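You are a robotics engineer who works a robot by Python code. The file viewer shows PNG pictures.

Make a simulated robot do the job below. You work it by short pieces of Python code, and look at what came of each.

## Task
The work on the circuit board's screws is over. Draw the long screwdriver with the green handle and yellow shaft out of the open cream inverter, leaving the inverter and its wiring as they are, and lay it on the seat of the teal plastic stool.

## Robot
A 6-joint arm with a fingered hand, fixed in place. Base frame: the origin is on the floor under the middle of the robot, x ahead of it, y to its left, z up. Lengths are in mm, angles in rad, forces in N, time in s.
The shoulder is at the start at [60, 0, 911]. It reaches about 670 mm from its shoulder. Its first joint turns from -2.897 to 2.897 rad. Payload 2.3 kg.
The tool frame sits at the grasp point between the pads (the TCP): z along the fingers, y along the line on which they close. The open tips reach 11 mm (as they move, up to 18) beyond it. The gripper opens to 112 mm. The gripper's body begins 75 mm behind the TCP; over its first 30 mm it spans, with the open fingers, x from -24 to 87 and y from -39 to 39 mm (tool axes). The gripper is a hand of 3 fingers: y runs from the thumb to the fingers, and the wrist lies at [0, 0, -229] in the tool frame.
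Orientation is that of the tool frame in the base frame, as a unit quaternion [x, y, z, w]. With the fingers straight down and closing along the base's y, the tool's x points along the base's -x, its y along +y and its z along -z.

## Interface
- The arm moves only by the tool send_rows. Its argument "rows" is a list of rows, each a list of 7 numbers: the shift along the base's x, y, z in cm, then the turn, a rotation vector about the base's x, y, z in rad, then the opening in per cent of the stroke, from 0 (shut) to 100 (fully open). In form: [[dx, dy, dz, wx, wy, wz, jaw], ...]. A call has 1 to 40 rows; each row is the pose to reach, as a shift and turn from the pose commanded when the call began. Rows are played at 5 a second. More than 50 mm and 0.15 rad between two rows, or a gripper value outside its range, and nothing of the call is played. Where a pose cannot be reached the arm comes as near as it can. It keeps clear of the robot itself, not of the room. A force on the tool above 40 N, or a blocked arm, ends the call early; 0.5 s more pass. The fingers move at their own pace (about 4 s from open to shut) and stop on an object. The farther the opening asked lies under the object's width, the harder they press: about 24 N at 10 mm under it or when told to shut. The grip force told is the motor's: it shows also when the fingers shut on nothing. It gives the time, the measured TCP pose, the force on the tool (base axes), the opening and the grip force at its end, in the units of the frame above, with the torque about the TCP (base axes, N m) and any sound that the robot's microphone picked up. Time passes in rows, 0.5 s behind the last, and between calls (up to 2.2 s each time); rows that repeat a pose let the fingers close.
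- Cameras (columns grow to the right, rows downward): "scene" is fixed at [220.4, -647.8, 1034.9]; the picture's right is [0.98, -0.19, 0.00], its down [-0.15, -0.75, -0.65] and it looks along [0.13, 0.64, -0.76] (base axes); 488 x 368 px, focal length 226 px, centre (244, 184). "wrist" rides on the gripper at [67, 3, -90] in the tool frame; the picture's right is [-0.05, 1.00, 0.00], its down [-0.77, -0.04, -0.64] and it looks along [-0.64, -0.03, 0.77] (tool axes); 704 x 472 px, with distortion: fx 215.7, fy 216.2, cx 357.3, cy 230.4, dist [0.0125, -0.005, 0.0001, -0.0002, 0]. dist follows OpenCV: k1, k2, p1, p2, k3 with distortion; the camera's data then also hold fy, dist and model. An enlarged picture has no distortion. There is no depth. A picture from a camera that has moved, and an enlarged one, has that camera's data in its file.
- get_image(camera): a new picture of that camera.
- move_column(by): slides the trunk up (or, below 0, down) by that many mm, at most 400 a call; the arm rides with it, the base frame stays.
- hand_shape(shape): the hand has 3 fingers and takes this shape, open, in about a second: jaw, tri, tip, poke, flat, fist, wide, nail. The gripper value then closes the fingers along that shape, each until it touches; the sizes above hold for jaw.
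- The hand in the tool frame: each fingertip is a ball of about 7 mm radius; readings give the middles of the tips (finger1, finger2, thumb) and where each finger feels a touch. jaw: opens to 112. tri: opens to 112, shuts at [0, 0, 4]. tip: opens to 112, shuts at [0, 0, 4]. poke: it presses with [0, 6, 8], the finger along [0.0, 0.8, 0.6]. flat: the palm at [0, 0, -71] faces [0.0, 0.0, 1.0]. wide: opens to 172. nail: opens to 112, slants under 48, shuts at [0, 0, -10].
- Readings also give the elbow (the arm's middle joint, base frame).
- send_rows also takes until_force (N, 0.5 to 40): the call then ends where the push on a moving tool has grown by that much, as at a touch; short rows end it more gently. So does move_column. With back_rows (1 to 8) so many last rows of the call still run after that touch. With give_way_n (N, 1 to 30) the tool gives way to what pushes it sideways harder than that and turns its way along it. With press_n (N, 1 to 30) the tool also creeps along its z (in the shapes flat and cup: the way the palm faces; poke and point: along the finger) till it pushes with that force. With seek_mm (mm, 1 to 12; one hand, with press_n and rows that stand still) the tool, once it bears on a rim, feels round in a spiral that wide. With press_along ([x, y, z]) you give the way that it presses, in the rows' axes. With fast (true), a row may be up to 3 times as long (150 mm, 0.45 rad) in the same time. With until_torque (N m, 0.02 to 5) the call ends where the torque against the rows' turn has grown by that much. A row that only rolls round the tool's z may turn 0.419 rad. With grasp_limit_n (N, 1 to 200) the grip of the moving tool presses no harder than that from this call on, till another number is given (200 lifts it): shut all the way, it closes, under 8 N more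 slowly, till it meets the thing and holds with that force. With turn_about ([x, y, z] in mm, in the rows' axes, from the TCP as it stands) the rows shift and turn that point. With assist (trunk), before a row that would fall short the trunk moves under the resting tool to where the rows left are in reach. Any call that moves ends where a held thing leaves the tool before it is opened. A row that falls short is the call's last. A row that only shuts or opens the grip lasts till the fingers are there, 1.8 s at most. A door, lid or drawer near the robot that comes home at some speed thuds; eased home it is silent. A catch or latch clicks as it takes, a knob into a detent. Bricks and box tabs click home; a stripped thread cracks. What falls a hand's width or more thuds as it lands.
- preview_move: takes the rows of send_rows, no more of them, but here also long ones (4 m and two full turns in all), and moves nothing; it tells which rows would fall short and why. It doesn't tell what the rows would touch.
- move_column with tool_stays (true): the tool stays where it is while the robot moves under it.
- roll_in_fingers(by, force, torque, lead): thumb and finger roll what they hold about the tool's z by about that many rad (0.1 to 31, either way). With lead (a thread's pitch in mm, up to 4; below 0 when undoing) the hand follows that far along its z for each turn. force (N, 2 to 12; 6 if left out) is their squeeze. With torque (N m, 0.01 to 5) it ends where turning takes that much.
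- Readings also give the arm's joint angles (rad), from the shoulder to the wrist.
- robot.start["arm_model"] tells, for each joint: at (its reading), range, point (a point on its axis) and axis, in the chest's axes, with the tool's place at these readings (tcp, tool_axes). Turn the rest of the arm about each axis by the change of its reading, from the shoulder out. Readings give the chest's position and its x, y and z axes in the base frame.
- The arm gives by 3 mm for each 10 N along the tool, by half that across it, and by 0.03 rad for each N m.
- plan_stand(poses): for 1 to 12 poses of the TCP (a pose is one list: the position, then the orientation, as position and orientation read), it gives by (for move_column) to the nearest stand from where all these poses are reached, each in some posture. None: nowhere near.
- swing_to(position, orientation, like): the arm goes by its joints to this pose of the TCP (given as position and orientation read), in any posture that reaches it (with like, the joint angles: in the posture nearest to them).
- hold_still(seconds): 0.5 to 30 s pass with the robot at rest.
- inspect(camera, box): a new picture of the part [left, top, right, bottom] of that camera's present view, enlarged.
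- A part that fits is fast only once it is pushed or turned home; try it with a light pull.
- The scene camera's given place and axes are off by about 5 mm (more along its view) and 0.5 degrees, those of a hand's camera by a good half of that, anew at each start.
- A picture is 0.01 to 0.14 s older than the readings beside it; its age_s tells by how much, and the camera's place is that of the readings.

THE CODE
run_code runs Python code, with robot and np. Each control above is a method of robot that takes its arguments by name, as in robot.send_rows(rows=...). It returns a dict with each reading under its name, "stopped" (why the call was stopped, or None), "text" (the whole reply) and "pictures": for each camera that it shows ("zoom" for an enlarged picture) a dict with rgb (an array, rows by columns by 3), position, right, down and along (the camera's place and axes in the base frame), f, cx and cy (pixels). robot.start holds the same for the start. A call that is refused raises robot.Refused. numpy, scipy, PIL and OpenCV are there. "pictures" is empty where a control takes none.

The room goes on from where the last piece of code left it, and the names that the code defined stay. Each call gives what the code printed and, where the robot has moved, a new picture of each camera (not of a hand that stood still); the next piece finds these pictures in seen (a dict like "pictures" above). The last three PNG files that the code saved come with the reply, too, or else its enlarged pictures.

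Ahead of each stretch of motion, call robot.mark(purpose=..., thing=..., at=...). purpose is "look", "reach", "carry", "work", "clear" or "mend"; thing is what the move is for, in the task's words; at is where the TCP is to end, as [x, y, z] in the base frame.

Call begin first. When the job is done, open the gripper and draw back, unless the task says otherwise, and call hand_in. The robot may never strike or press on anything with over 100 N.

Request:
begin()

```text
The code runs in /workdir/runs/start0.
t: 0.0
position: [313.4, -184.9, 710.6]
orientation: [0.001, 1.0, -0.001, 0.001]
ft_force: [1.2, -0.5, -0.3]
wrist_torque: [0.02, 0.01, 0.01]
grip_width: 111.9
grasp_force: 0.0
shape: jaw
fingertips: [[9.2, 62.4, 4.9], [-10.0, 62.3, 5.1], [-0.2, -62.6, 4.4]]
joint angles: [0.632, 0.606, 0.0, 1.84, -0.213, 0.808, -2.41]
elbow: [183.8, -91.5, 1081.0]
trunk travel left (down, up): [-266.0, 324.0]
chest position: [-0.6, -0.6, 911.1]
chest axes: [[1.0, 0.0004, 0.0005], [-0.0004, 1.0, -0.0005], [-0.0005, 0.0005, 1.0]]
at 0 s; pictures: scene, wrist
```

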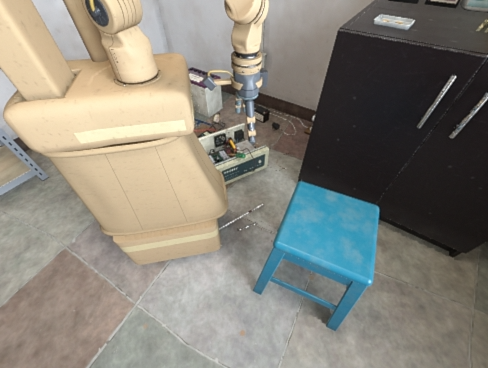

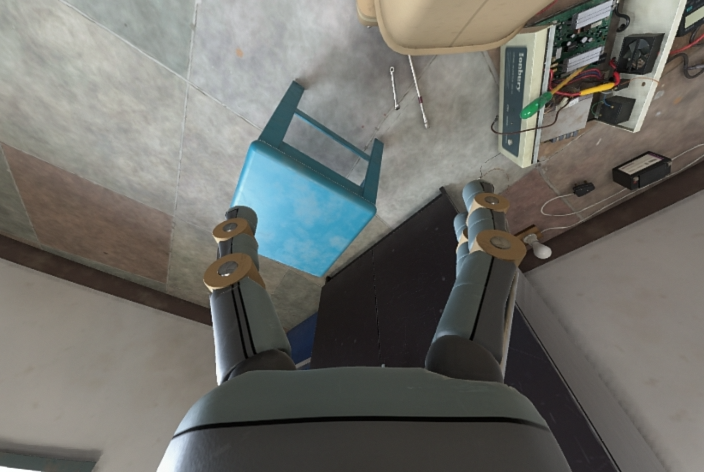

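```python
print(robot.start.keys())
print(robot.start["arm_model"])
for k,p in robot.start['pictures'].items():
    print(k,{a:b for a,b in p.items() if a!='rgb'})
z1=robot.inspect(camera="scene",box=[190,110,280,190])
z2=robot.inspect(camera="wrist",box=[480,0,680,170])
print(z1['text']);print(z2['text'])
```

```text
dict_keys(['stopped', 'text', 't', 'position', 'orientation', 'ft_force', 'wrist_torque', 'grip_width', 'grasp_force', 'shape', 'fingertips', 'joint angles', 'elbow', 'trunk travel left (down, up)', 'chest position', 'chest axes', 'pictures', 'arm_model'])
{'at': [0.63094, 0.6058, 0.0, 1.83888, -0.21206, 0.80844, -2.41117], 'range': [[-2.86234, 2.86234], [-1.46608, 2.05949], [0.0, 0.0], [0.03491, 2.56563], [-2.86234, 2.86234], [-2.86234, 2.86234], [-3.00197, 3.00197]], 'point': [[60.4, -0.4, -141.2], [60.4, -0.5, 0.1], [92.0, -23.6, 56.5], [185.6, -92.0, 171.0], [239.2, -131.1, 138.4], [313.6, -185.5, 28.2], [313.7, -185.6, -41.8]], 'axis': [[-0.0005, 0.0005, -1.0], [0.5899, 0.8075, 0.0001], [0.0, 0.0, 0.0], [0.5899, 0.8075, 0.0001], [0.5179, -0.3783, -0.7672], [0.6455, 0.5769, -0.5005], [0.0006, -0.0013, -1.0]], 'slides': [False, False, False, False, False, False, False], 'tcp': [313.8, -185.8, -200.6], 'tool_axes': [[-1.0, 0.0003, -0.0006], [0.0003, 1.0, -0.0013], [0.0006, -0.0013, -1.0]]}
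scene {'position': array([ 220.4, -647.8, 1034.9]), 'right': array([ 0.9809, -0.1947,  0.    ]), 'down': array([-0.1482, -0.7467, -0.6484]), 'along': array([ 0.1263,  0.636 , -0.7613]), 'f': 226.0, 'cx': 244.0, 'cy': 184.0, 'age_s': 0.105}
wrist {'position': array([ 246.4, -182.3,  802.5]), 'right': array([ 0.0479,  0.9988, -0.0027]), 'down': array([ 0.7705, -0.0352,  0.6365]), 'along': array([ 0.6357, -0.0326, -0.7712]), 'f': 215.7, 'cx': 357.3, 'cy': 230.4, 'fy': 216.2, 'dist': array([ 0.0125, -0.005 ,  0.0001, -0.0002,  0.    ]), 'model': 'radial', 'age_s': 0.046}
4.60 times; it has an f, cx and cy of its own
2.72 times; it has an f, cx and cy of its own
at 0 s; pictures: 002_zoom.png, 003_zoom.png
```

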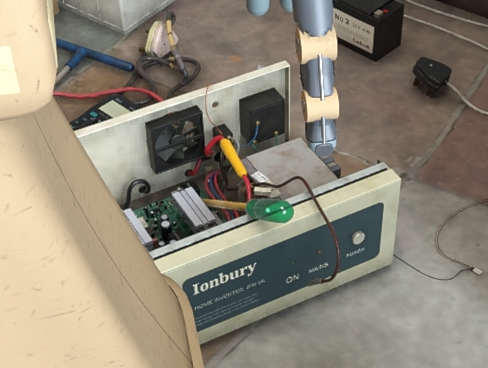

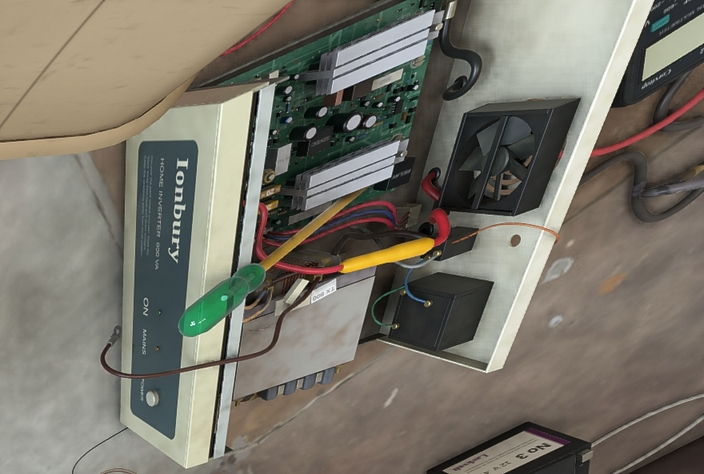

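```python
import cv2
from PIL import Image
from scipy.spatial.transform import Rotation as R
def ray(p,u,v):
    if 'dist' in p and p.get('dist') is not None:
        K=np.array([[p['f'],0,p['cx']],[0,p.get('fy',p['f']),p['cy']],[0,0,1]])
        x,y=cv2.undistortPoints(np.array([[[u,v]]],float),K,np.array(p['dist'],float))[0,0]
    else:
        x=(u-p['cx'])/p['f'];y=(v-p['cy'])/p.get('fy',p['f'])
    d=np.array(p['along'])+x*np.array(p['right'])+y*np.array(p['down'])
    return np.array(p['position'],float),d/np.linalg.norm(d)
def tri(rs):
    A=np.zeros((3,3));b=np.zeros(3)
    for o,d in rs:
        M=np.eye(3)-np.outer(d,d);A+=M;b+=M@o
    X=np.linalg.solve(A,b)
    return X,[float(np.linalg.norm(np.cross(X-o,d))) for o,d in rs]
def proj(p,X):
    X=np.array(X,float)-p['position']
    x,y,z=X@p['right'],X@p['down'],X@p['along']
    x/=z;y/=z
    if 'dist' in p and p.get('dist') is not None:
        k1,k2,p1,p2,k3=p['dist'];r2=x*x+y*y;s=1+k1*r2+k2*r2*r2
        x,y=x*s+2*p1*x*y+p2*(r2+2*x*x),y*s+p1*(r2+2*y*y)+2*p2*x*y
    return np.array([p['cx']+p['f']*x,p['cy']+p.get('fy',p['f'])*y])
def onz(p,u,v,z):
    o,d=ray(p,u,v);return o+d*(z-o[2])/d[2]
def save(p,name,s=2):
    im=Image.fromarray(p['rgb']);im.resize((im.width*s,im.height*s),Image.LANCZOS).save(name)
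S0=robot.start['pictures']['scene'];W0=robot.start['pictures']['wrist']
Z1=z1['pictures']['zoom'];Z2=z2['pictures']['zoom']
Z3=robot.inspect(camera="scene",box=[212,130,268,172])['pictures']['zoom']
Z4=robot.inspect(camera="wrist",box=[505,50,625,130])['pictures']['zoom']
for p in (Z1,Z2,Z3,Z4): print({a:b for a,b in p.items() if a!='rgb'},p['rgb'].shape)
save(Z3,'a.png');save(Z4,'b.png')
```

```text
{'position': array([ 220.4, -647.8, 1034.9]), 'right': array([ 0.9809, -0.1947,  0.    ]), 'down': array([-0.1482, -0.7467, -0.6484]), 'along': array([ 0.1263,  0.636 , -0.7613]), 'f': 1039.6, 'cx': 285.4, 'cy': 340.4, 'age_s': 0.105} (368, 488, 3)
{'position': array([ 246.4, -182.3,  802.5]), 'right': array([ 0.0479,  0.9988, -0.0027]), 'down': array([ 0.7705, -0.0352,  0.6365]), 'along': array([ 0.6357, -0.0326, -0.7712]), 'f': 585.8, 'cx': -260.3, 'cy': 636.1, 'age_s': 0.046} (474, 704, 3)
{'position': array([ 220.4, -647.8, 1034.9]), 'right': array([ 0.9809, -0.1947,  0.    ]), 'down': array([-0.1482, -0.7467, -0.6484]), 'along': array([ 0.1263,  0.636 , -0.7613]), 'f': 1969.3, 'cx': 278.9, 'cy': 471.6, 'age_s': 0.105} (368, 488, 3)
{'position': array([ 246.4, -182.3,  802.5]), 'right': array([ 0.0479,  0.9988, -0.0027]), 'down': array([ 0.7705, -0.0352,  0.6365]), 'along': array([ 0.6357, -0.0326, -0.7712]), 'f': 1259.7, 'cx': -856.7, 'cy': 1051.7, 'age_s': 0.046} (474, 704, 3)
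at 0 s; pictures: a.png, b.png
```

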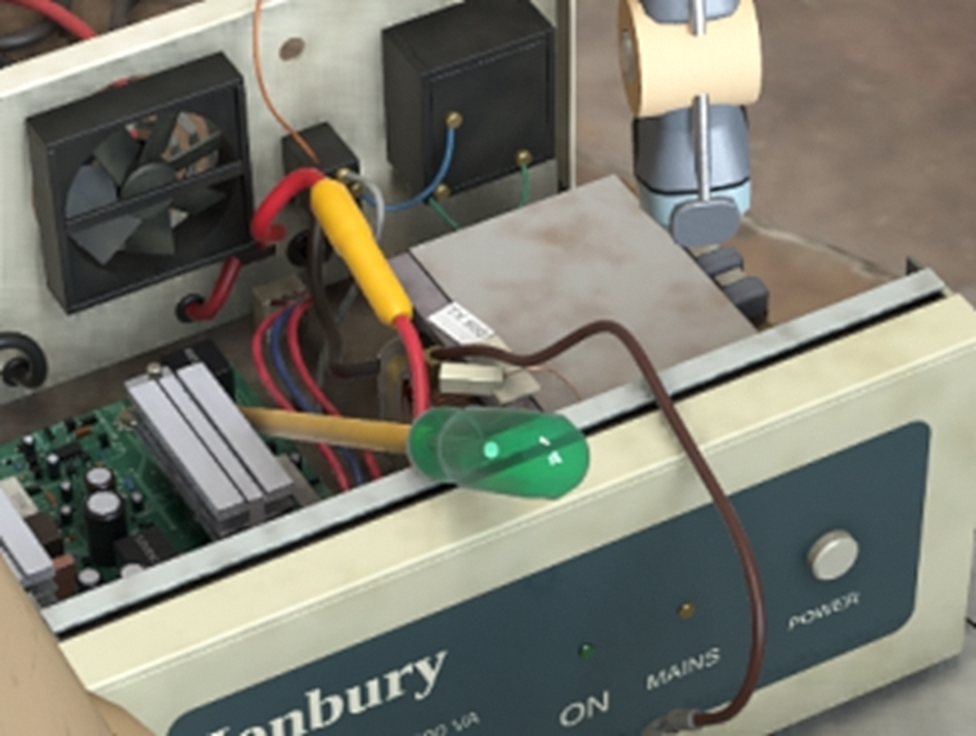

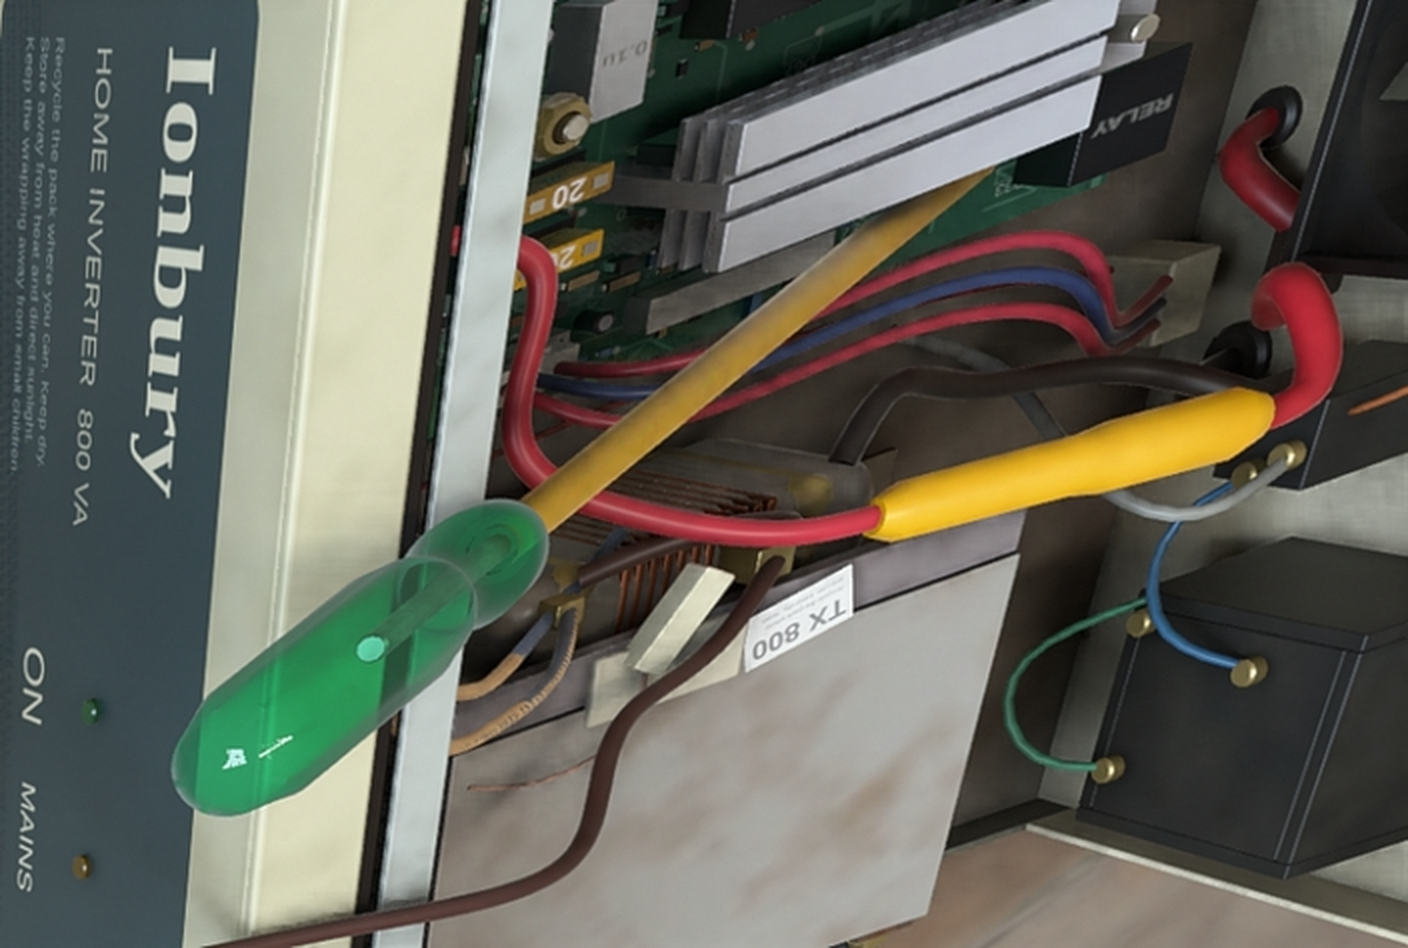

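```python
pts={'dot':((491,450),(371,648)),'junc':((412,439),(530,513)),'endc':((555,462),(225,765)),'on':((587,651),(92,711)),'mains':((685,610),(82,866)),'t1':((453,120),(1247,670)),'t2':((523,158),(1107,768)),'ysl':((402,317),(878,520)),'tc':((411,248),(1019,553)),'ysl2':((322,185),(1272,405))}
P={}
for k,(a,b) in pts.items():
    P[k],e=tri([ray(Z3,a[0]/2,a[1]/2),ray(Z4,b[0]/2,b[1]/2)]);print(k,P[k].round(1),np.round(e,1))
def plane(p,a,b):
    o,d1=ray(p,*a);_,d2=ray(p,*b);n=np.cross(d1,d2);return o,n/np.linalg.norm(n)
o1,n1=plane(Z3,(245/2,418/2),(491/2,450/2));o2,n2=plane(Z4,(965/2,190/2),(371/2,648/2))
ax=np.cross(n1,n2);print(np.linalg.norm(ax));ax/=np.linalg.norm(ax);print(ax)
Z5=robot.inspect(camera="scene",box=[240,165,400,335])['pictures']['zoom']
Z6=robot.inspect(camera="wrist",box=[200,70,440,290])['pictures']['zoom']
save(Z5,'a.png');save(Z6,'b.png');save(S0,'c.png',3)
```

```text
dot [371.8 244.6 205.5] [4.9 4.9]
junc [353.6 286.9 175.9] [4.8 4.8]
endc [385.  204.3 234.5] [4. 4.]
on [405.8 261.6  93.4] [5.3 5.3]
mains [442.5 274.7  92.4] [5.3 5.3]
t1 [407.  524.6 112.6] [6.6 6.6]
t2 [436.4 540.   78. ] [6.7 6.7]
ysl [368.4 406.9 123.3] [5.8 5.8]
tc [377.7 446.  120.7] [6.4 6.4]
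ysl2 [349.  468.  136.9] [6.9 6.9]
0.3958025622060664
[-0.21429606  0.77406682 -0.59573296]
at 0 s; pictures: a.png, b.png, c.png
```

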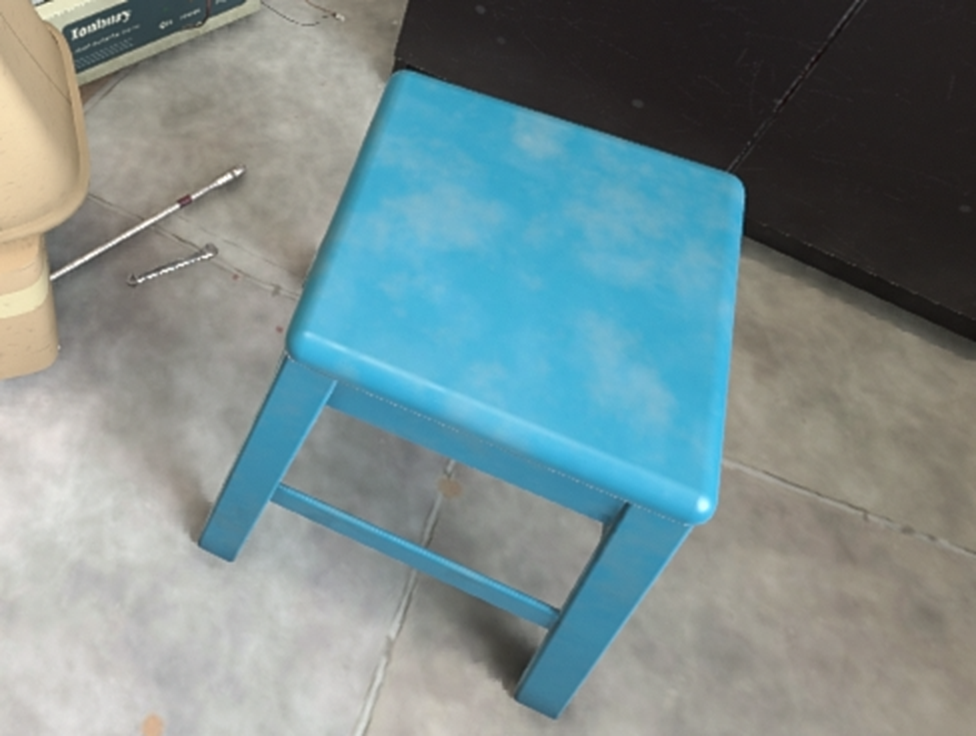

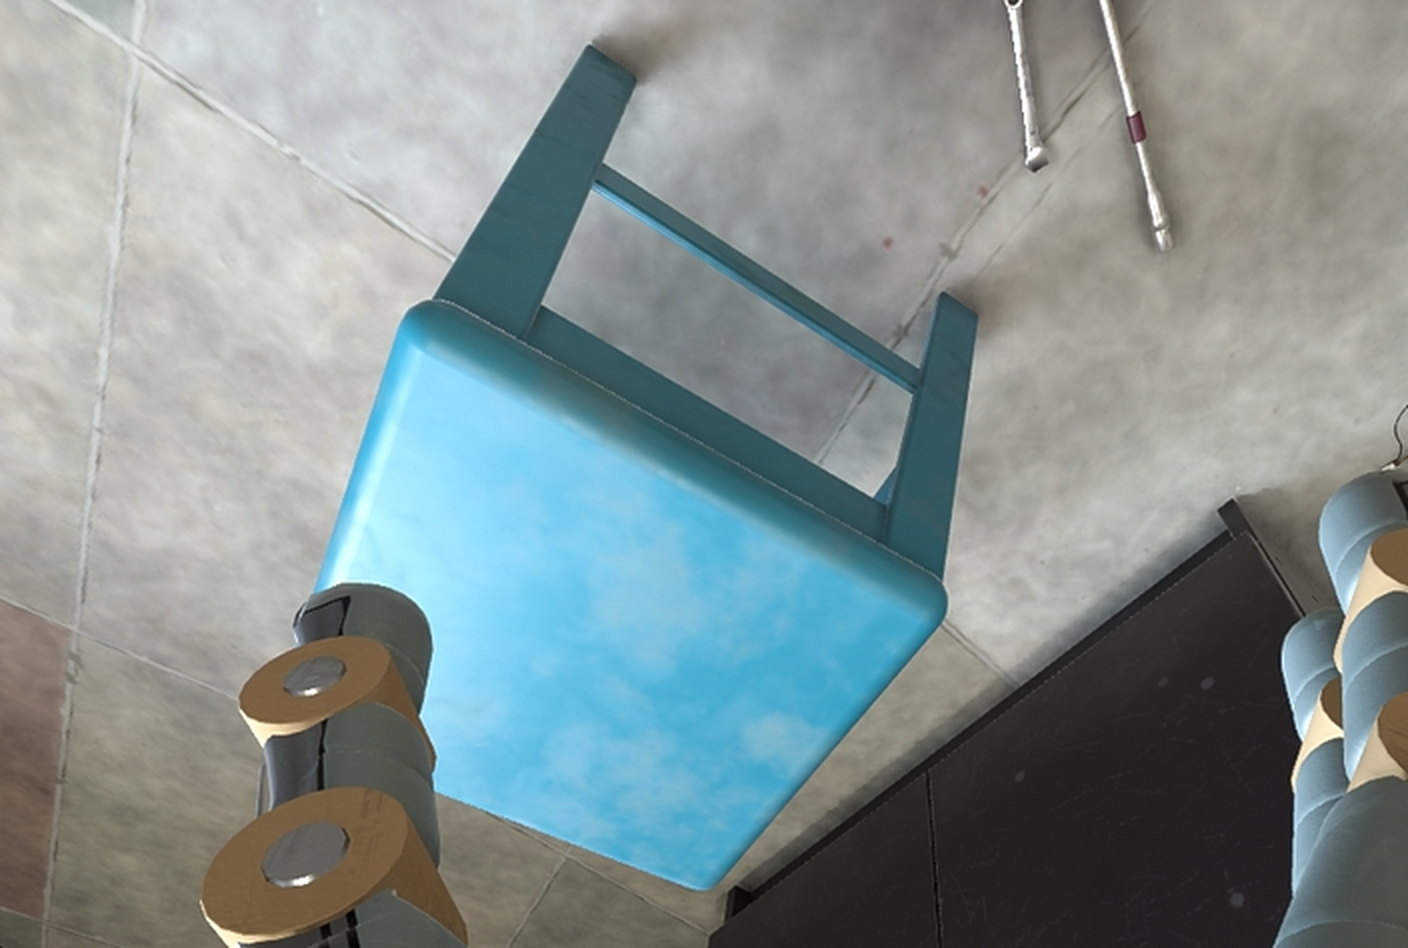

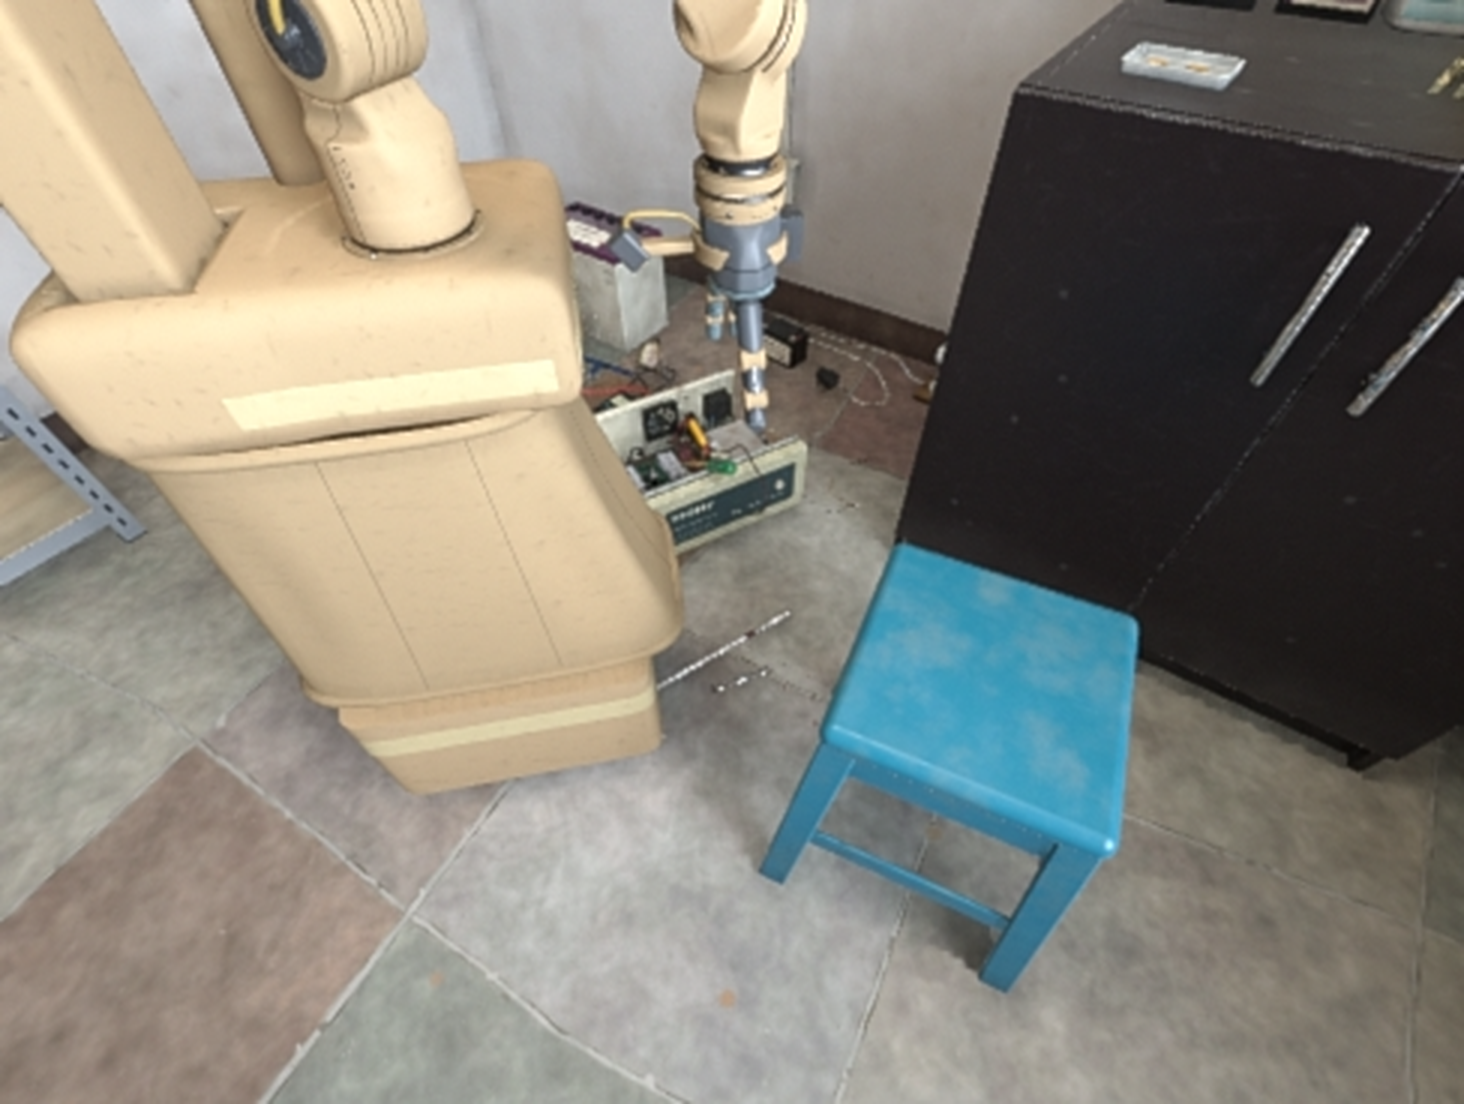

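```python
pts={'red1':((235,276),(983,191)),'red2':((279,329),(887,242)),'foot':((198,545),(590,44)),'band':((185,202),(1136,127)),'cA':((305,337),(418,345)),'cB':((405,76),(930,612)),'cC':((737,183),(703,882)),'stain':((541,135),(781,738)),'rung':((272,500),(605,165))}
for k,(a,b) in pts.items():
    P[k],e=tri([ray(Z5,a[0]/2,a[1]/2),ray(Z6,b[0]/2,b[1]/2)]);print(k,P[k].round(1),np.round(e,1), onz(Z5,a[0]/2,a[1]/2,0).round(0),onz(Z6,b[0]/2,b[1]/2,0).round(0))
print(tri([ray(Z5,152/2,725/2),ray(W0,240,53)]))
print('cab',onz(Z6,1230/2,500/2,0),onz(Z6,733/2,888/2,0),onz(S0,1355/3,770/3,0))
print('base',onz(S0,660/3,750/3,0),onz(S0,415/3,795/3,0))
print('inv',onz(Z2,122,428,0),onz(Z1,393,265,0),onz(Z2,126,145,0),onz(Z1,203,343,0))
```

```text
red1 [ 416.5 -100.5    4.2] [4.3 4.3] [422. -98.   0.] [ 413. -100.    0.]
red2 [ 449.8 -175.4    2.4] [4.1 4.1] [ 455. -174.    0.] [ 446. -176.    0.]
foot [ 309.1 -381.6    1.4] [3.5 3.5] [ 313. -381.    0.] [ 306. -382.    0.]
band [379.1   9.8   9.1] [5. 5.] [386.  16.   0.] [375.  12.   0.]
cA [ 374.7 -373.4  415.5] [1.6 1.6] [ 481. -189.    0.] [ 509. -578.    0.]
cB [ 524.9 -161.8  409.7] [3.9 3.9] [731. 161.   0.] [ 806. -142.    0.]
cC [ 739.9 -313.2  405.8] [4.1 4.1] [1083.  -93.    0.] [1232. -448.    0.]
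stain [ 605.4 -246.2  414.6] [4.8 4.8] [872.  28.   0.] [ 976. -316.    0.]
rung [ 378.1 -372.3   63.2] [7.2 7.2] [ 396. -354.    0.] [ 382. -388.    0.]
(array([ 237.40878295, -519.91580707,    1.68455914]), [2.066485245072277, 2.066485245072276])
cab [689.73634475 143.34842221   0.        ] [1246.4026284  -409.24015127    0.        ] [1266.17906956 -416.22403846    0.        ]
base [ 197.38008594 -170.31813913    0.        ] [-181.02158635 -169.33832301    0.        ]
inv [562.2737295  325.13637161   0.        ] [566.06522408 322.96065022   0.        ] [259.51042913 220.34187197   0.        ] [285.75867261 233.3318031    0.        ]
at 0 s; pictures: none, as the robot has not moved
```

```python
from scipy.optimize import least_squares
AM=robot.start['arm_model']
def fk(q,chest=(-0.6,-0.6,911.1)):
    Rm=np.eye(3);t=np.zeros(3)
    for i in range(7):
        a=np.array(AM['axis'][i]);
        if not a.any(): continue
        p=np.array(AM['point'][i]);Ri=R.from_rotvec(a/np.linalg.norm(a)*(q[i]-AM['at'][i])).as_matrix()
        t=t+Rm@(p-Ri@p);Rm=Rm@Ri
    return Rm@np.array(AM['tcp'])+t+np.array(chest),Rm@np.array(AM['tool_axes']).T
idx=[0,1,3,4,5,6]
def ik(p,Rt,q0,cz):
    def f(x):
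        q=np.zeros(7);q[idx]=x;pp,RR=fk(q,(-0.6,-0.6,cz))
        return np.r_[pp-p,200*R.from_matrix(RR@Rt.T).as_rotvec()]
    lo=np.array(AM['range'])[idx,0];hi=np.array(AM['range'])[idx,1]
    s=least_squares(f,np.clip(np.array(q0)[idx],lo+1e-3,hi-1e-3),bounds=(lo,hi));q=np.zeros(7);q[idx]=s.x
    return q,np.linalg.norm(s.fun)
def unit(v): v=np.array(v,float);return v/np.linalg.norm(v)
def grasp_R(a,lean,roll):
    # a: tipward axis; lean: tool z from perpendicular toward the tip; roll about a
    a=unit(a);dn=unit(np.array([0,0,-1.])+a*a[2]);dn=R.from_rotvec(a*np.radians(roll)).apply(dn)
    l=np.radians(lean);z=dn*np.cos(l)+a*np.sin(l);x=a*np.cos(l)-dn*np.sin(l)
    return np.c_[x,np.cross(z,x),z]
a0=unit([-0.26,0.777,-0.575]);G0=np.array([370,245,205.])
for lean in (25,30,35,40):
  for roll in (0,-10,-20):
    Rt=grasp_R(a0,lean,roll);w=G0-229*Rt[:,2]
    q,e=ik(G0,Rt,[-0.6,1.6,0,0.8,0,0.7,0.1],646)
    print(lean,roll,w.round(),round(np.linalg.norm(w-[60,0,646])),q.round(2),round(e,1))
print()
for lean in (25,30,35,40):
  for hd,T in ((9,[444,-362,428]),(0,[455,-345,428]),(-10,[460,-325,428]),(-35,[505,-305,428])):
   for roll in (0,-8):
    a=[np.cos(np.radians(hd)),np.sin(np.radians(hd)),-0.04];Rt=grasp_R(a,lean,roll);w=np.array(T)-229*Rt[:,2]
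    q,e=ik(np.array(T),Rt,[0.6,1.2,0,0.8,0,0.7,0.1],646)
    print(lean,hd,roll,w.round(),round(np.linalg.norm(w-[60,0,646])),q.round(2),round(e,1))
```

```text
25 0 [357. 283. 430.] 464 [-0.76  1.93  0.    0.27 -0.5   1.14  0.23] 14.1
25 -10 [324. 270. 428.] 436 [-0.8   1.79  0.    0.64 -0.56  0.79  0.46] 0.0
25 -20 [292. 254. 420.] 411 [-0.83  1.66  0.    1.03 -0.99  0.43  1.04] 0.0
30 0 [364. 264. 433.] 455 [-0.72  1.93  0.    0.27 -0.4   1.1   0.15] 8.4
30 -10 [331. 252. 431.] 428 [-0.75  1.72  0.    0.79 -0.43  0.63  0.39] 0.0
30 -20 [301. 236. 423.] 405 [-0.78  1.62  0.    1.11 -0.93  0.28  1.01] 0.0
35 0 [370. 245. 434.] 448 [-0.67  1.94  0.    0.27 -0.29  1.08  0.06] 3.6
35 -10 [340. 233. 432.] 423 [-0.7   1.68  0.    0.89 -0.24  0.52  0.24] 0.0
35 -20 [311. 219. 425.] 400 [-0.72  1.6   0.    1.16 -0.71  0.16  0.81] 0.0
40 0 [376. 226. 433.] 443 [-0.62  1.93  0.    0.29 -0.18  1.05 -0.05] 0.0
40 -10 [348. 215. 431.] 419 [-0.64  1.66  0.    0.94  0.01  0.45 -0.01] 0.0
40 -20 [321. 201. 424.] 397 [-0.66  1.59  0.    1.19  0.24  0.09 -0.16] 0.0

25 9 0 [ 357. -376.  639.] 479 [ 0.9   1.46  0.    0.27 -0.01  1.35  0.04] 22.8
25 9 -8 [ 352. -347.  637.] 454 [ 0.87  1.46  0.    0.27 -0.05  1.27  0.06] 6.2
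25 0 0 [ 367. -345.  639.] 462 [ 0.84  1.46  0.    0.27 -0.05  1.31  0.27] 11.3
25 0 -8 [ 367. -316.  637.] 440 [ 0.8   1.33  0.    0.55 -0.04  1.06  0.34] 0.0
25 -10 0 [ 373. -310.  639.] 440 [ 0.78  1.32  0.    0.55 -0.03  1.12  0.54] 0.0
25 -10 -8 [ 378. -281.  637.] 424 [ 0.72  1.17  0.    0.88 -0.06  0.8   0.69] 0.0
25 -35 0 [ 433. -254.  639.] 451 [ 0.6   1.46  0.    0.27 -0.33  1.17  1.27] 4.6
25 -35 -8 [ 449. -231.  637.] 452 [ 0.53  1.46  0.    0.27 -0.51  1.18  1.36] 5.4
30 9 0 [ 339. -379.  631.] 470 [ 0.93  1.48  0.    0.27  0.09  1.33 -0.02] 17.2
30 9 -8 [ 334. -351.  629.] 446 [ 0.91  1.48  0.    0.27  0.06  1.25 -0.02] 0.9
30 0 0 [ 349. -345.  631.] 450 [0.87 1.48 0.   0.27 0.05 1.28 0.21] 3.5
30 0 -8 [ 348. -317.  629.] 429 [0.83 1.23 0.   0.8  0.19 0.84 0.23] 0.0
30 -10 0 [ 355. -307.  631.] 426 [0.8  1.19 0.   0.86 0.2  0.85 0.46] 0.0
30 -10 -8 [ 360. -279.  629.] 410 [0.75 1.1  0.   1.07 0.16 0.6  0.57] 0.0
30 -35 0 [ 418. -244.  631.] 433 [ 0.6   1.26  0.    0.72 -0.22  0.79  1.39] 0.0
30 -35 -8 [ 434. -221.  629.] 435 [ 0.53  1.28  0.    0.7  -0.46  0.82  1.54] 0.0
35 9 0 [ 322. -381.  621.] 463 [ 0.96  1.5   0.    0.27  0.2   1.31 -0.09] 12.4
35 9 -8 [ 318. -356.  619.] 440 [ 0.94  1.36  0.    0.57  0.29  1.06 -0.15] 0.0
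35 0 0 [ 331. -345.  621.] 440 [0.9  1.35 0.   0.58 0.28 1.07 0.1 ] 0.0
35 0 -8 [ 331. -319.  619.] 419 [0.86 1.18 0.   0.95 0.43 0.72 0.04] 0.0
35 -10 0 [ 338. -304.  621.] 412 [0.83 1.13 0.   1.04 0.45 0.68 0.28] 0.0
35 -10 -8 [ 343. -278.  619.] 397 [0.77 1.06 0.   1.21 0.48 0.45 0.31] 0.0
35 -35 0 [ 404. -234.  621.] 417 [ 0.6   1.16  0.    0.99 -0.15  0.49  1.48] 0.0
35 -35 -8 [ 419. -213.  619.] 418 [ 0.53  1.17  0.    0.97 -0.49  0.53  1.75] 0.0
40 9 0 [ 306. -384.  609.] 457 [ 1.    1.53  0.    0.27  0.3   1.31 -0.17] 8.4
40 9 -8 [ 302. -360.  607.] 435 [ 0.98  1.33  0.    0.69  0.48  0.99 -0.31] 0.0
40 0 0 [ 315. -345.  609.] 431 [ 0.93  1.28  0.    0.78  0.5   0.94 -0.07] 0.0
40 0 -8 [ 315. -321.  607.] 411 [ 0.9   1.16  0.    1.05  0.7   0.66 -0.21] 0.0
40 -10 0 [ 322. -301.  609.] 401 [0.85 1.1  0.   1.17 0.76 0.59 0.01] 0.0
40 -10 -8 [ 326. -277.  607.] 386 [ 0.8   1.04  0.    1.31  0.95  0.37 -0.13] 0.0
40 -35 0 [ 390. -225.  609.] 401 [ 0.59  1.11  0.    1.16 -0.11  0.25  1.57] 0.0
40 -35 -8 [ 404. -205.  607.] 402 [ 0.53  1.12  0.    1.15 -0.7   0.31  2.07] 0.0
at 0 s; pictures: none, as the robot has not moved
```

```python
from scipy.spatial.transform import Slerp
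cur={'p':np.array(robot.start['position'],float),'R':R.from_quat(robot.start['orientation'])}
def mkrows(ps,Rs,jaws):
    return [list(map(float,np.r_[(p-cur['p'])/10,(r*cur['R'].inv()).as_rotvec(),j])) for p,r,j in zip(ps,Rs,jaws)]
def ease(n): 
    t=np.arange(1,n+1)/n;return 0.5*t+0.5*(3*t*t-2*t**3)
def bez(cs,s):
    cs=[np.array(c,float) for c in cs]
    while len(cs)>1: cs=[(1-s)*a+s*b for a,b in zip(cs[:-1],cs[1:])]
    return cs[0]
def chk(ps,Rs,q,cz,show=True):
    for p,r in zip(ps,Rs):
        q,e=ik(p,r.as_matrix(),q,cz)
        if show: print(p.round(),q.round(2),round(e,1))
    return q
Rg=R.from_matrix(grasp_R(a0,30,-10))
p1=G0-90*Rg.as_matrix()[:,2]+[0,0,262]
ss=ease(15);sl=Slerp([0,1],R.concatenate([cur['R'],Rg]))
ps=[bez([cur['p'],[440,30,660],p1],s) for s in ss];Rs=[sl(s) for s in ss]
q=chk(ps,Rs,robot.start['joint angles'],911)
rows=mkrows(ps,Rs,[100-38*s for s in ss])
print(robot.preview_move(rows=rows)['text'])
print(robot.plan_stand(poses=[list(map(float,np.r_[G0,Rg.as_quat()]))])['text'])
```

```text
[ 323. -168.  706.] [ 0.57  0.61  0.    1.86 -0.19  0.77 -2.3 ] 0.0
[ 335. -146.  701.] [ 0.49  0.62  0.    1.88 -0.17  0.73 -2.16] 0.0
[ 347. -120.  694.] [ 0.4   0.63  0.    1.9  -0.15  0.69 -2.  ] 0.0
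[359. -90. 686.] [ 0.3   0.65  0.    1.91 -0.12  0.63 -1.81] 0.0
[370. -57. 676.] [ 0.19  0.69  0.    1.91 -0.1   0.58 -1.61] 0.0
[379. -23. 665.] [ 0.08  0.73  0.    1.9  -0.09  0.52 -1.38] 0.0
[385.  13. 653.] [-0.04  0.77  0.    1.88 -0.1   0.47 -1.14] 0.0
[388.  49. 640.] [-0.16  0.83  0.    1.85 -0.13  0.42 -0.88] 0.0
[389.  84. 627.] [-0.27  0.89  0.    1.8  -0.18  0.39 -0.61] 0.0
[387. 119. 613.] [-0.38  0.96  0.    1.74 -0.24  0.38 -0.34] 0.0
[382. 152. 599.] [-0.49  1.03  0.    1.67 -0.31  0.39 -0.08] 0.0
[376. 182. 586.] [-0.58  1.1   0.    1.59 -0.37  0.41  0.13] 0.0
[369. 208. 574.] [-0.66  1.17  0.    1.49 -0.41  0.44  0.3 ] 0.0
[361. 230. 564.] [-0.73  1.23  0.    1.4  -0.44  0.49  0.43] 0.0
[355. 248. 556.] [-0.78  1.28  0.    1.32 -0.46  0.53  0.51] 0.0
every row is in reach
fingertips at the last pose, as now bent (base frame): [[408.0, 281.0, 559.0], [416.0, 263.0, 561.0], [299.0, 221.0, 543.0]]
by: None
at 0 s; pictures: scene, wrist
```

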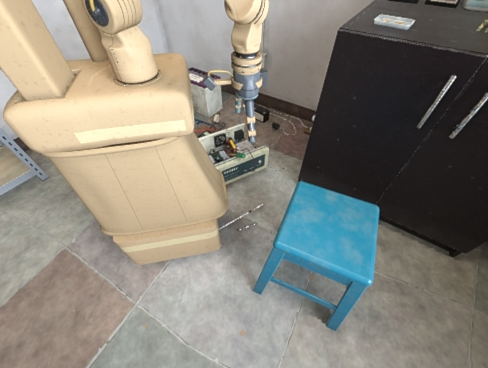

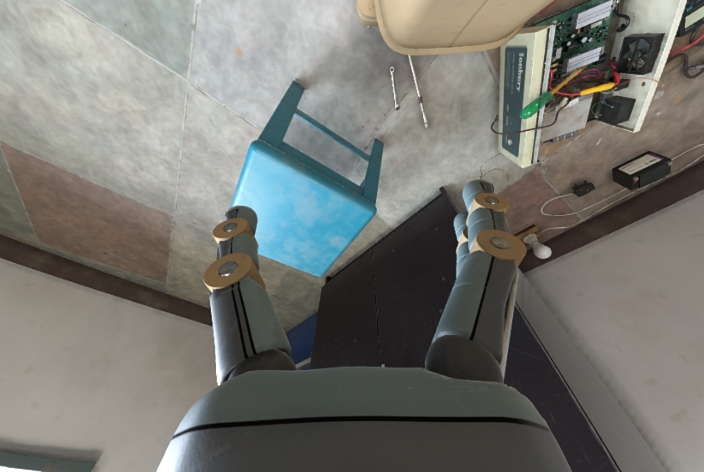

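```python
def pose(p,Rm): return list(map(float,np.r_[p,R.from_matrix(Rm).as_quat()]))
for dz in (0,20,50,100):
    print(dz,[(lean,roll,robot.plan_stand(poses=[pose(G0+[0,0,dz],grasp_R(a0,lean,roll))])['text']) for lean,roll in ((30,-10),(30,-15),(30,-22),(35,-15),(45,-10),(20,-25))])
r=robot.preview_move(rows=mkrows([G0],[Rg],[60]));print(r['text'])
```

```text
0 [(30, -10, 'by: None'), (30, -15, 'by: None'), (30, -22, 'by: None'), (35, -15, 'by: None'), (45, -10, 'by: None'), (20, -25, 'by: None')]
20 [(30, -10, 'by: None'), (30, -15, 'by: None'), (30, -22, 'by: None'), (35, -15, 'by: None'), (45, -10, 'by: None'), (20, -25, 'by: None')]
50 [(30, -10, 'by: None'), (30, -15, 'by: None'), (30, -22, 'by: -200.0'), (35, -15, 'by: -200.0'), (45, -10, 'by: None'), (20, -25, 'by: -200.0')]
100 [(30, -10, 'by: -200.0'), (30, -15, 'by: -200.0'), (30, -22, 'by: -200.0'), (35, -15, 'by: -200.0'), (45, -10, 'by: -200.0'), (20, -25, 'by: -200.0')]
would fall short: row 1 (row 1: the arm can't take that pose from this posture; short by 448.0 mm and 0.785 rad; the last pose is in reach with the trunk moved by -250.0 mm; with assist the robot looks for a place from which the rows are in reach)
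fingertips at the last pose, as now bent (base frame): [[423.0, 279.0, 208.0], [431.0, 261.0, 210.0], [314.0, 219.0, 192.0]]
at 0 s; pictures: scene, wrist
```

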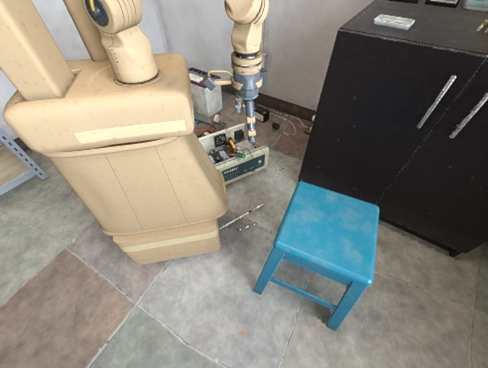

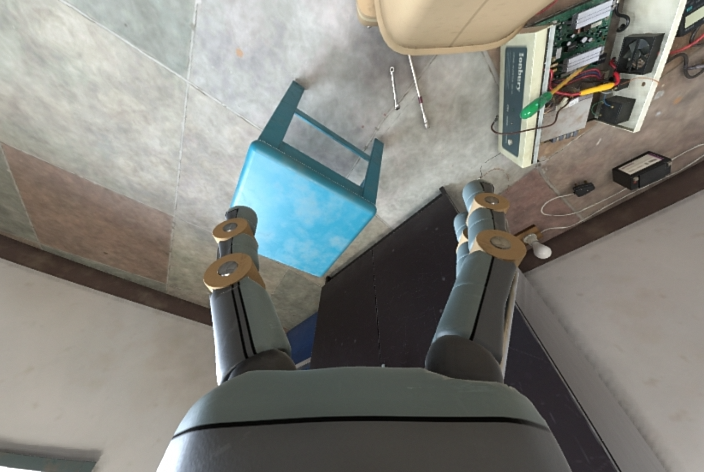

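```python
def go(ps,Rs,jaws,**kw):
    r=robot.send_rows(rows=mkrows(ps,Rs,jaws),**kw)
    if r['stopped']:
        cur['p']=np.array(r['position'],float);cur['R']=R.from_quat(r['orientation'])
    else:
        cur['p']=np.array(ps[-1],float);cur['R']=Rs[-1]
    print(r['text']);print('stopped',r['stopped']);return r
robot.mark(purpose="reach",thing="long screwdriver with the green handle",at=[float(x) for x in G0])
r=go(ps,Rs,[100-38*s for s in ss])
W1=robot.get_image(camera='wrist')['pictures']['wrist']
print(proj(W1,P['dot']),proj(W1,P['dot']+300*a0))
save(W1,'a.png')
```

```text
t: 3.6
position: [354.5, 246.4, 556.7]
orientation: [0.543, 0.836, 0.034, 0.079]
ft_force: [0.1, 0.3, -0.8]
wrist_torque: [0.01, -0.01, 0.0]
grip_width: 68.1
grasp_force: 0.1
shape: jaw
fingertips: [[9.4, 40.4, 5.0], [-10.0, 41.1, 5.2], [-0.3, -42.0, 3.9]]
joint angles: [-0.778, 1.272, 0.0, 1.344, -0.457, 0.515, 0.517]
elbow: [221.7, 158.2, 953.1]
joints allow a turn about the tool's z of: [2.443, -3.491]
trunk travel left (down, up): [-266.0, 324.0]
chest position: [-0.5, 1.3, 911.8]
chest axes: [[1.0, 0.0, 0.0004], [0.0, 1.0, -0.002], [-0.0004, 0.002, 1.0]]
stopped None
[334.29713444  85.41047895] [ 323.1324005 -134.7771603]
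at 4 s; pictures: scene, wrist, a.png
```

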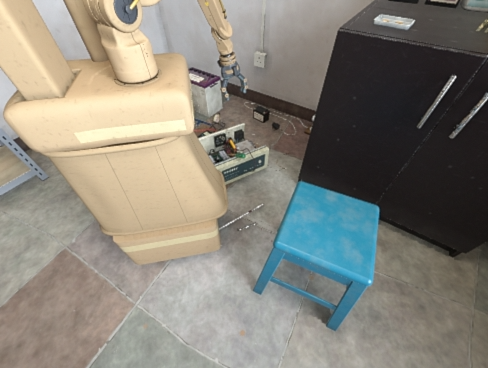

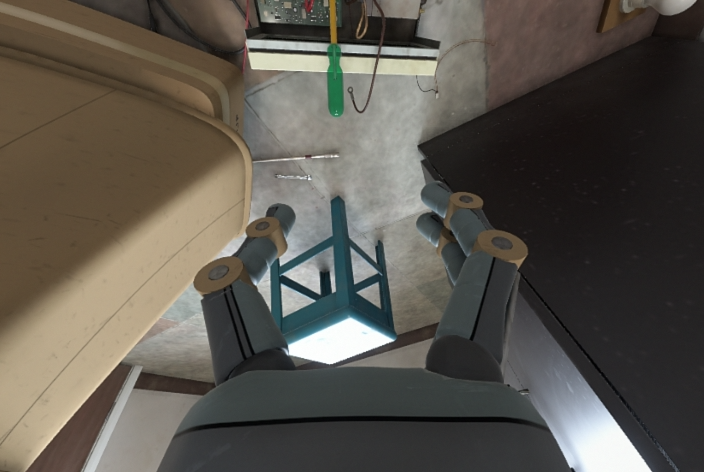

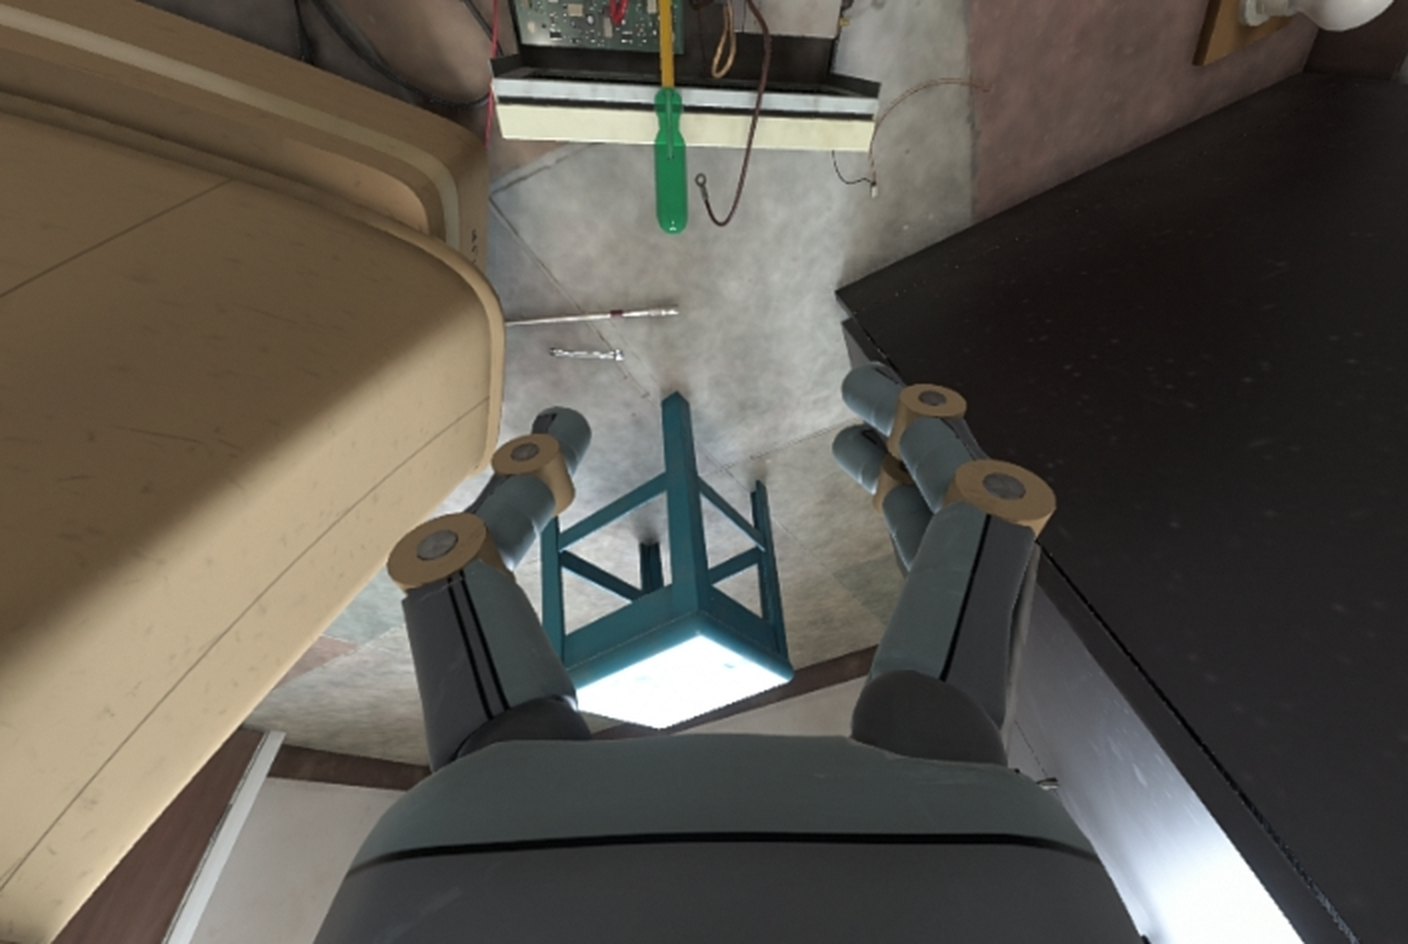

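```python
Z7=robot.inspect(camera="wrist",box=[250,0,440,127])['pictures']['zoom']
Z8=robot.inspect(camera="wrist",box=[265,280,410,377])['pictures']['zoom']
Z9=robot.inspect(camera="scene",box=[195,115,280,185])['pictures']['zoom']
save(Z7,'a.png');save(Z8,'b.png');save(Z9,'c.png')
```

```text
at 4 s; pictures: a.png, b.png, c.png
```

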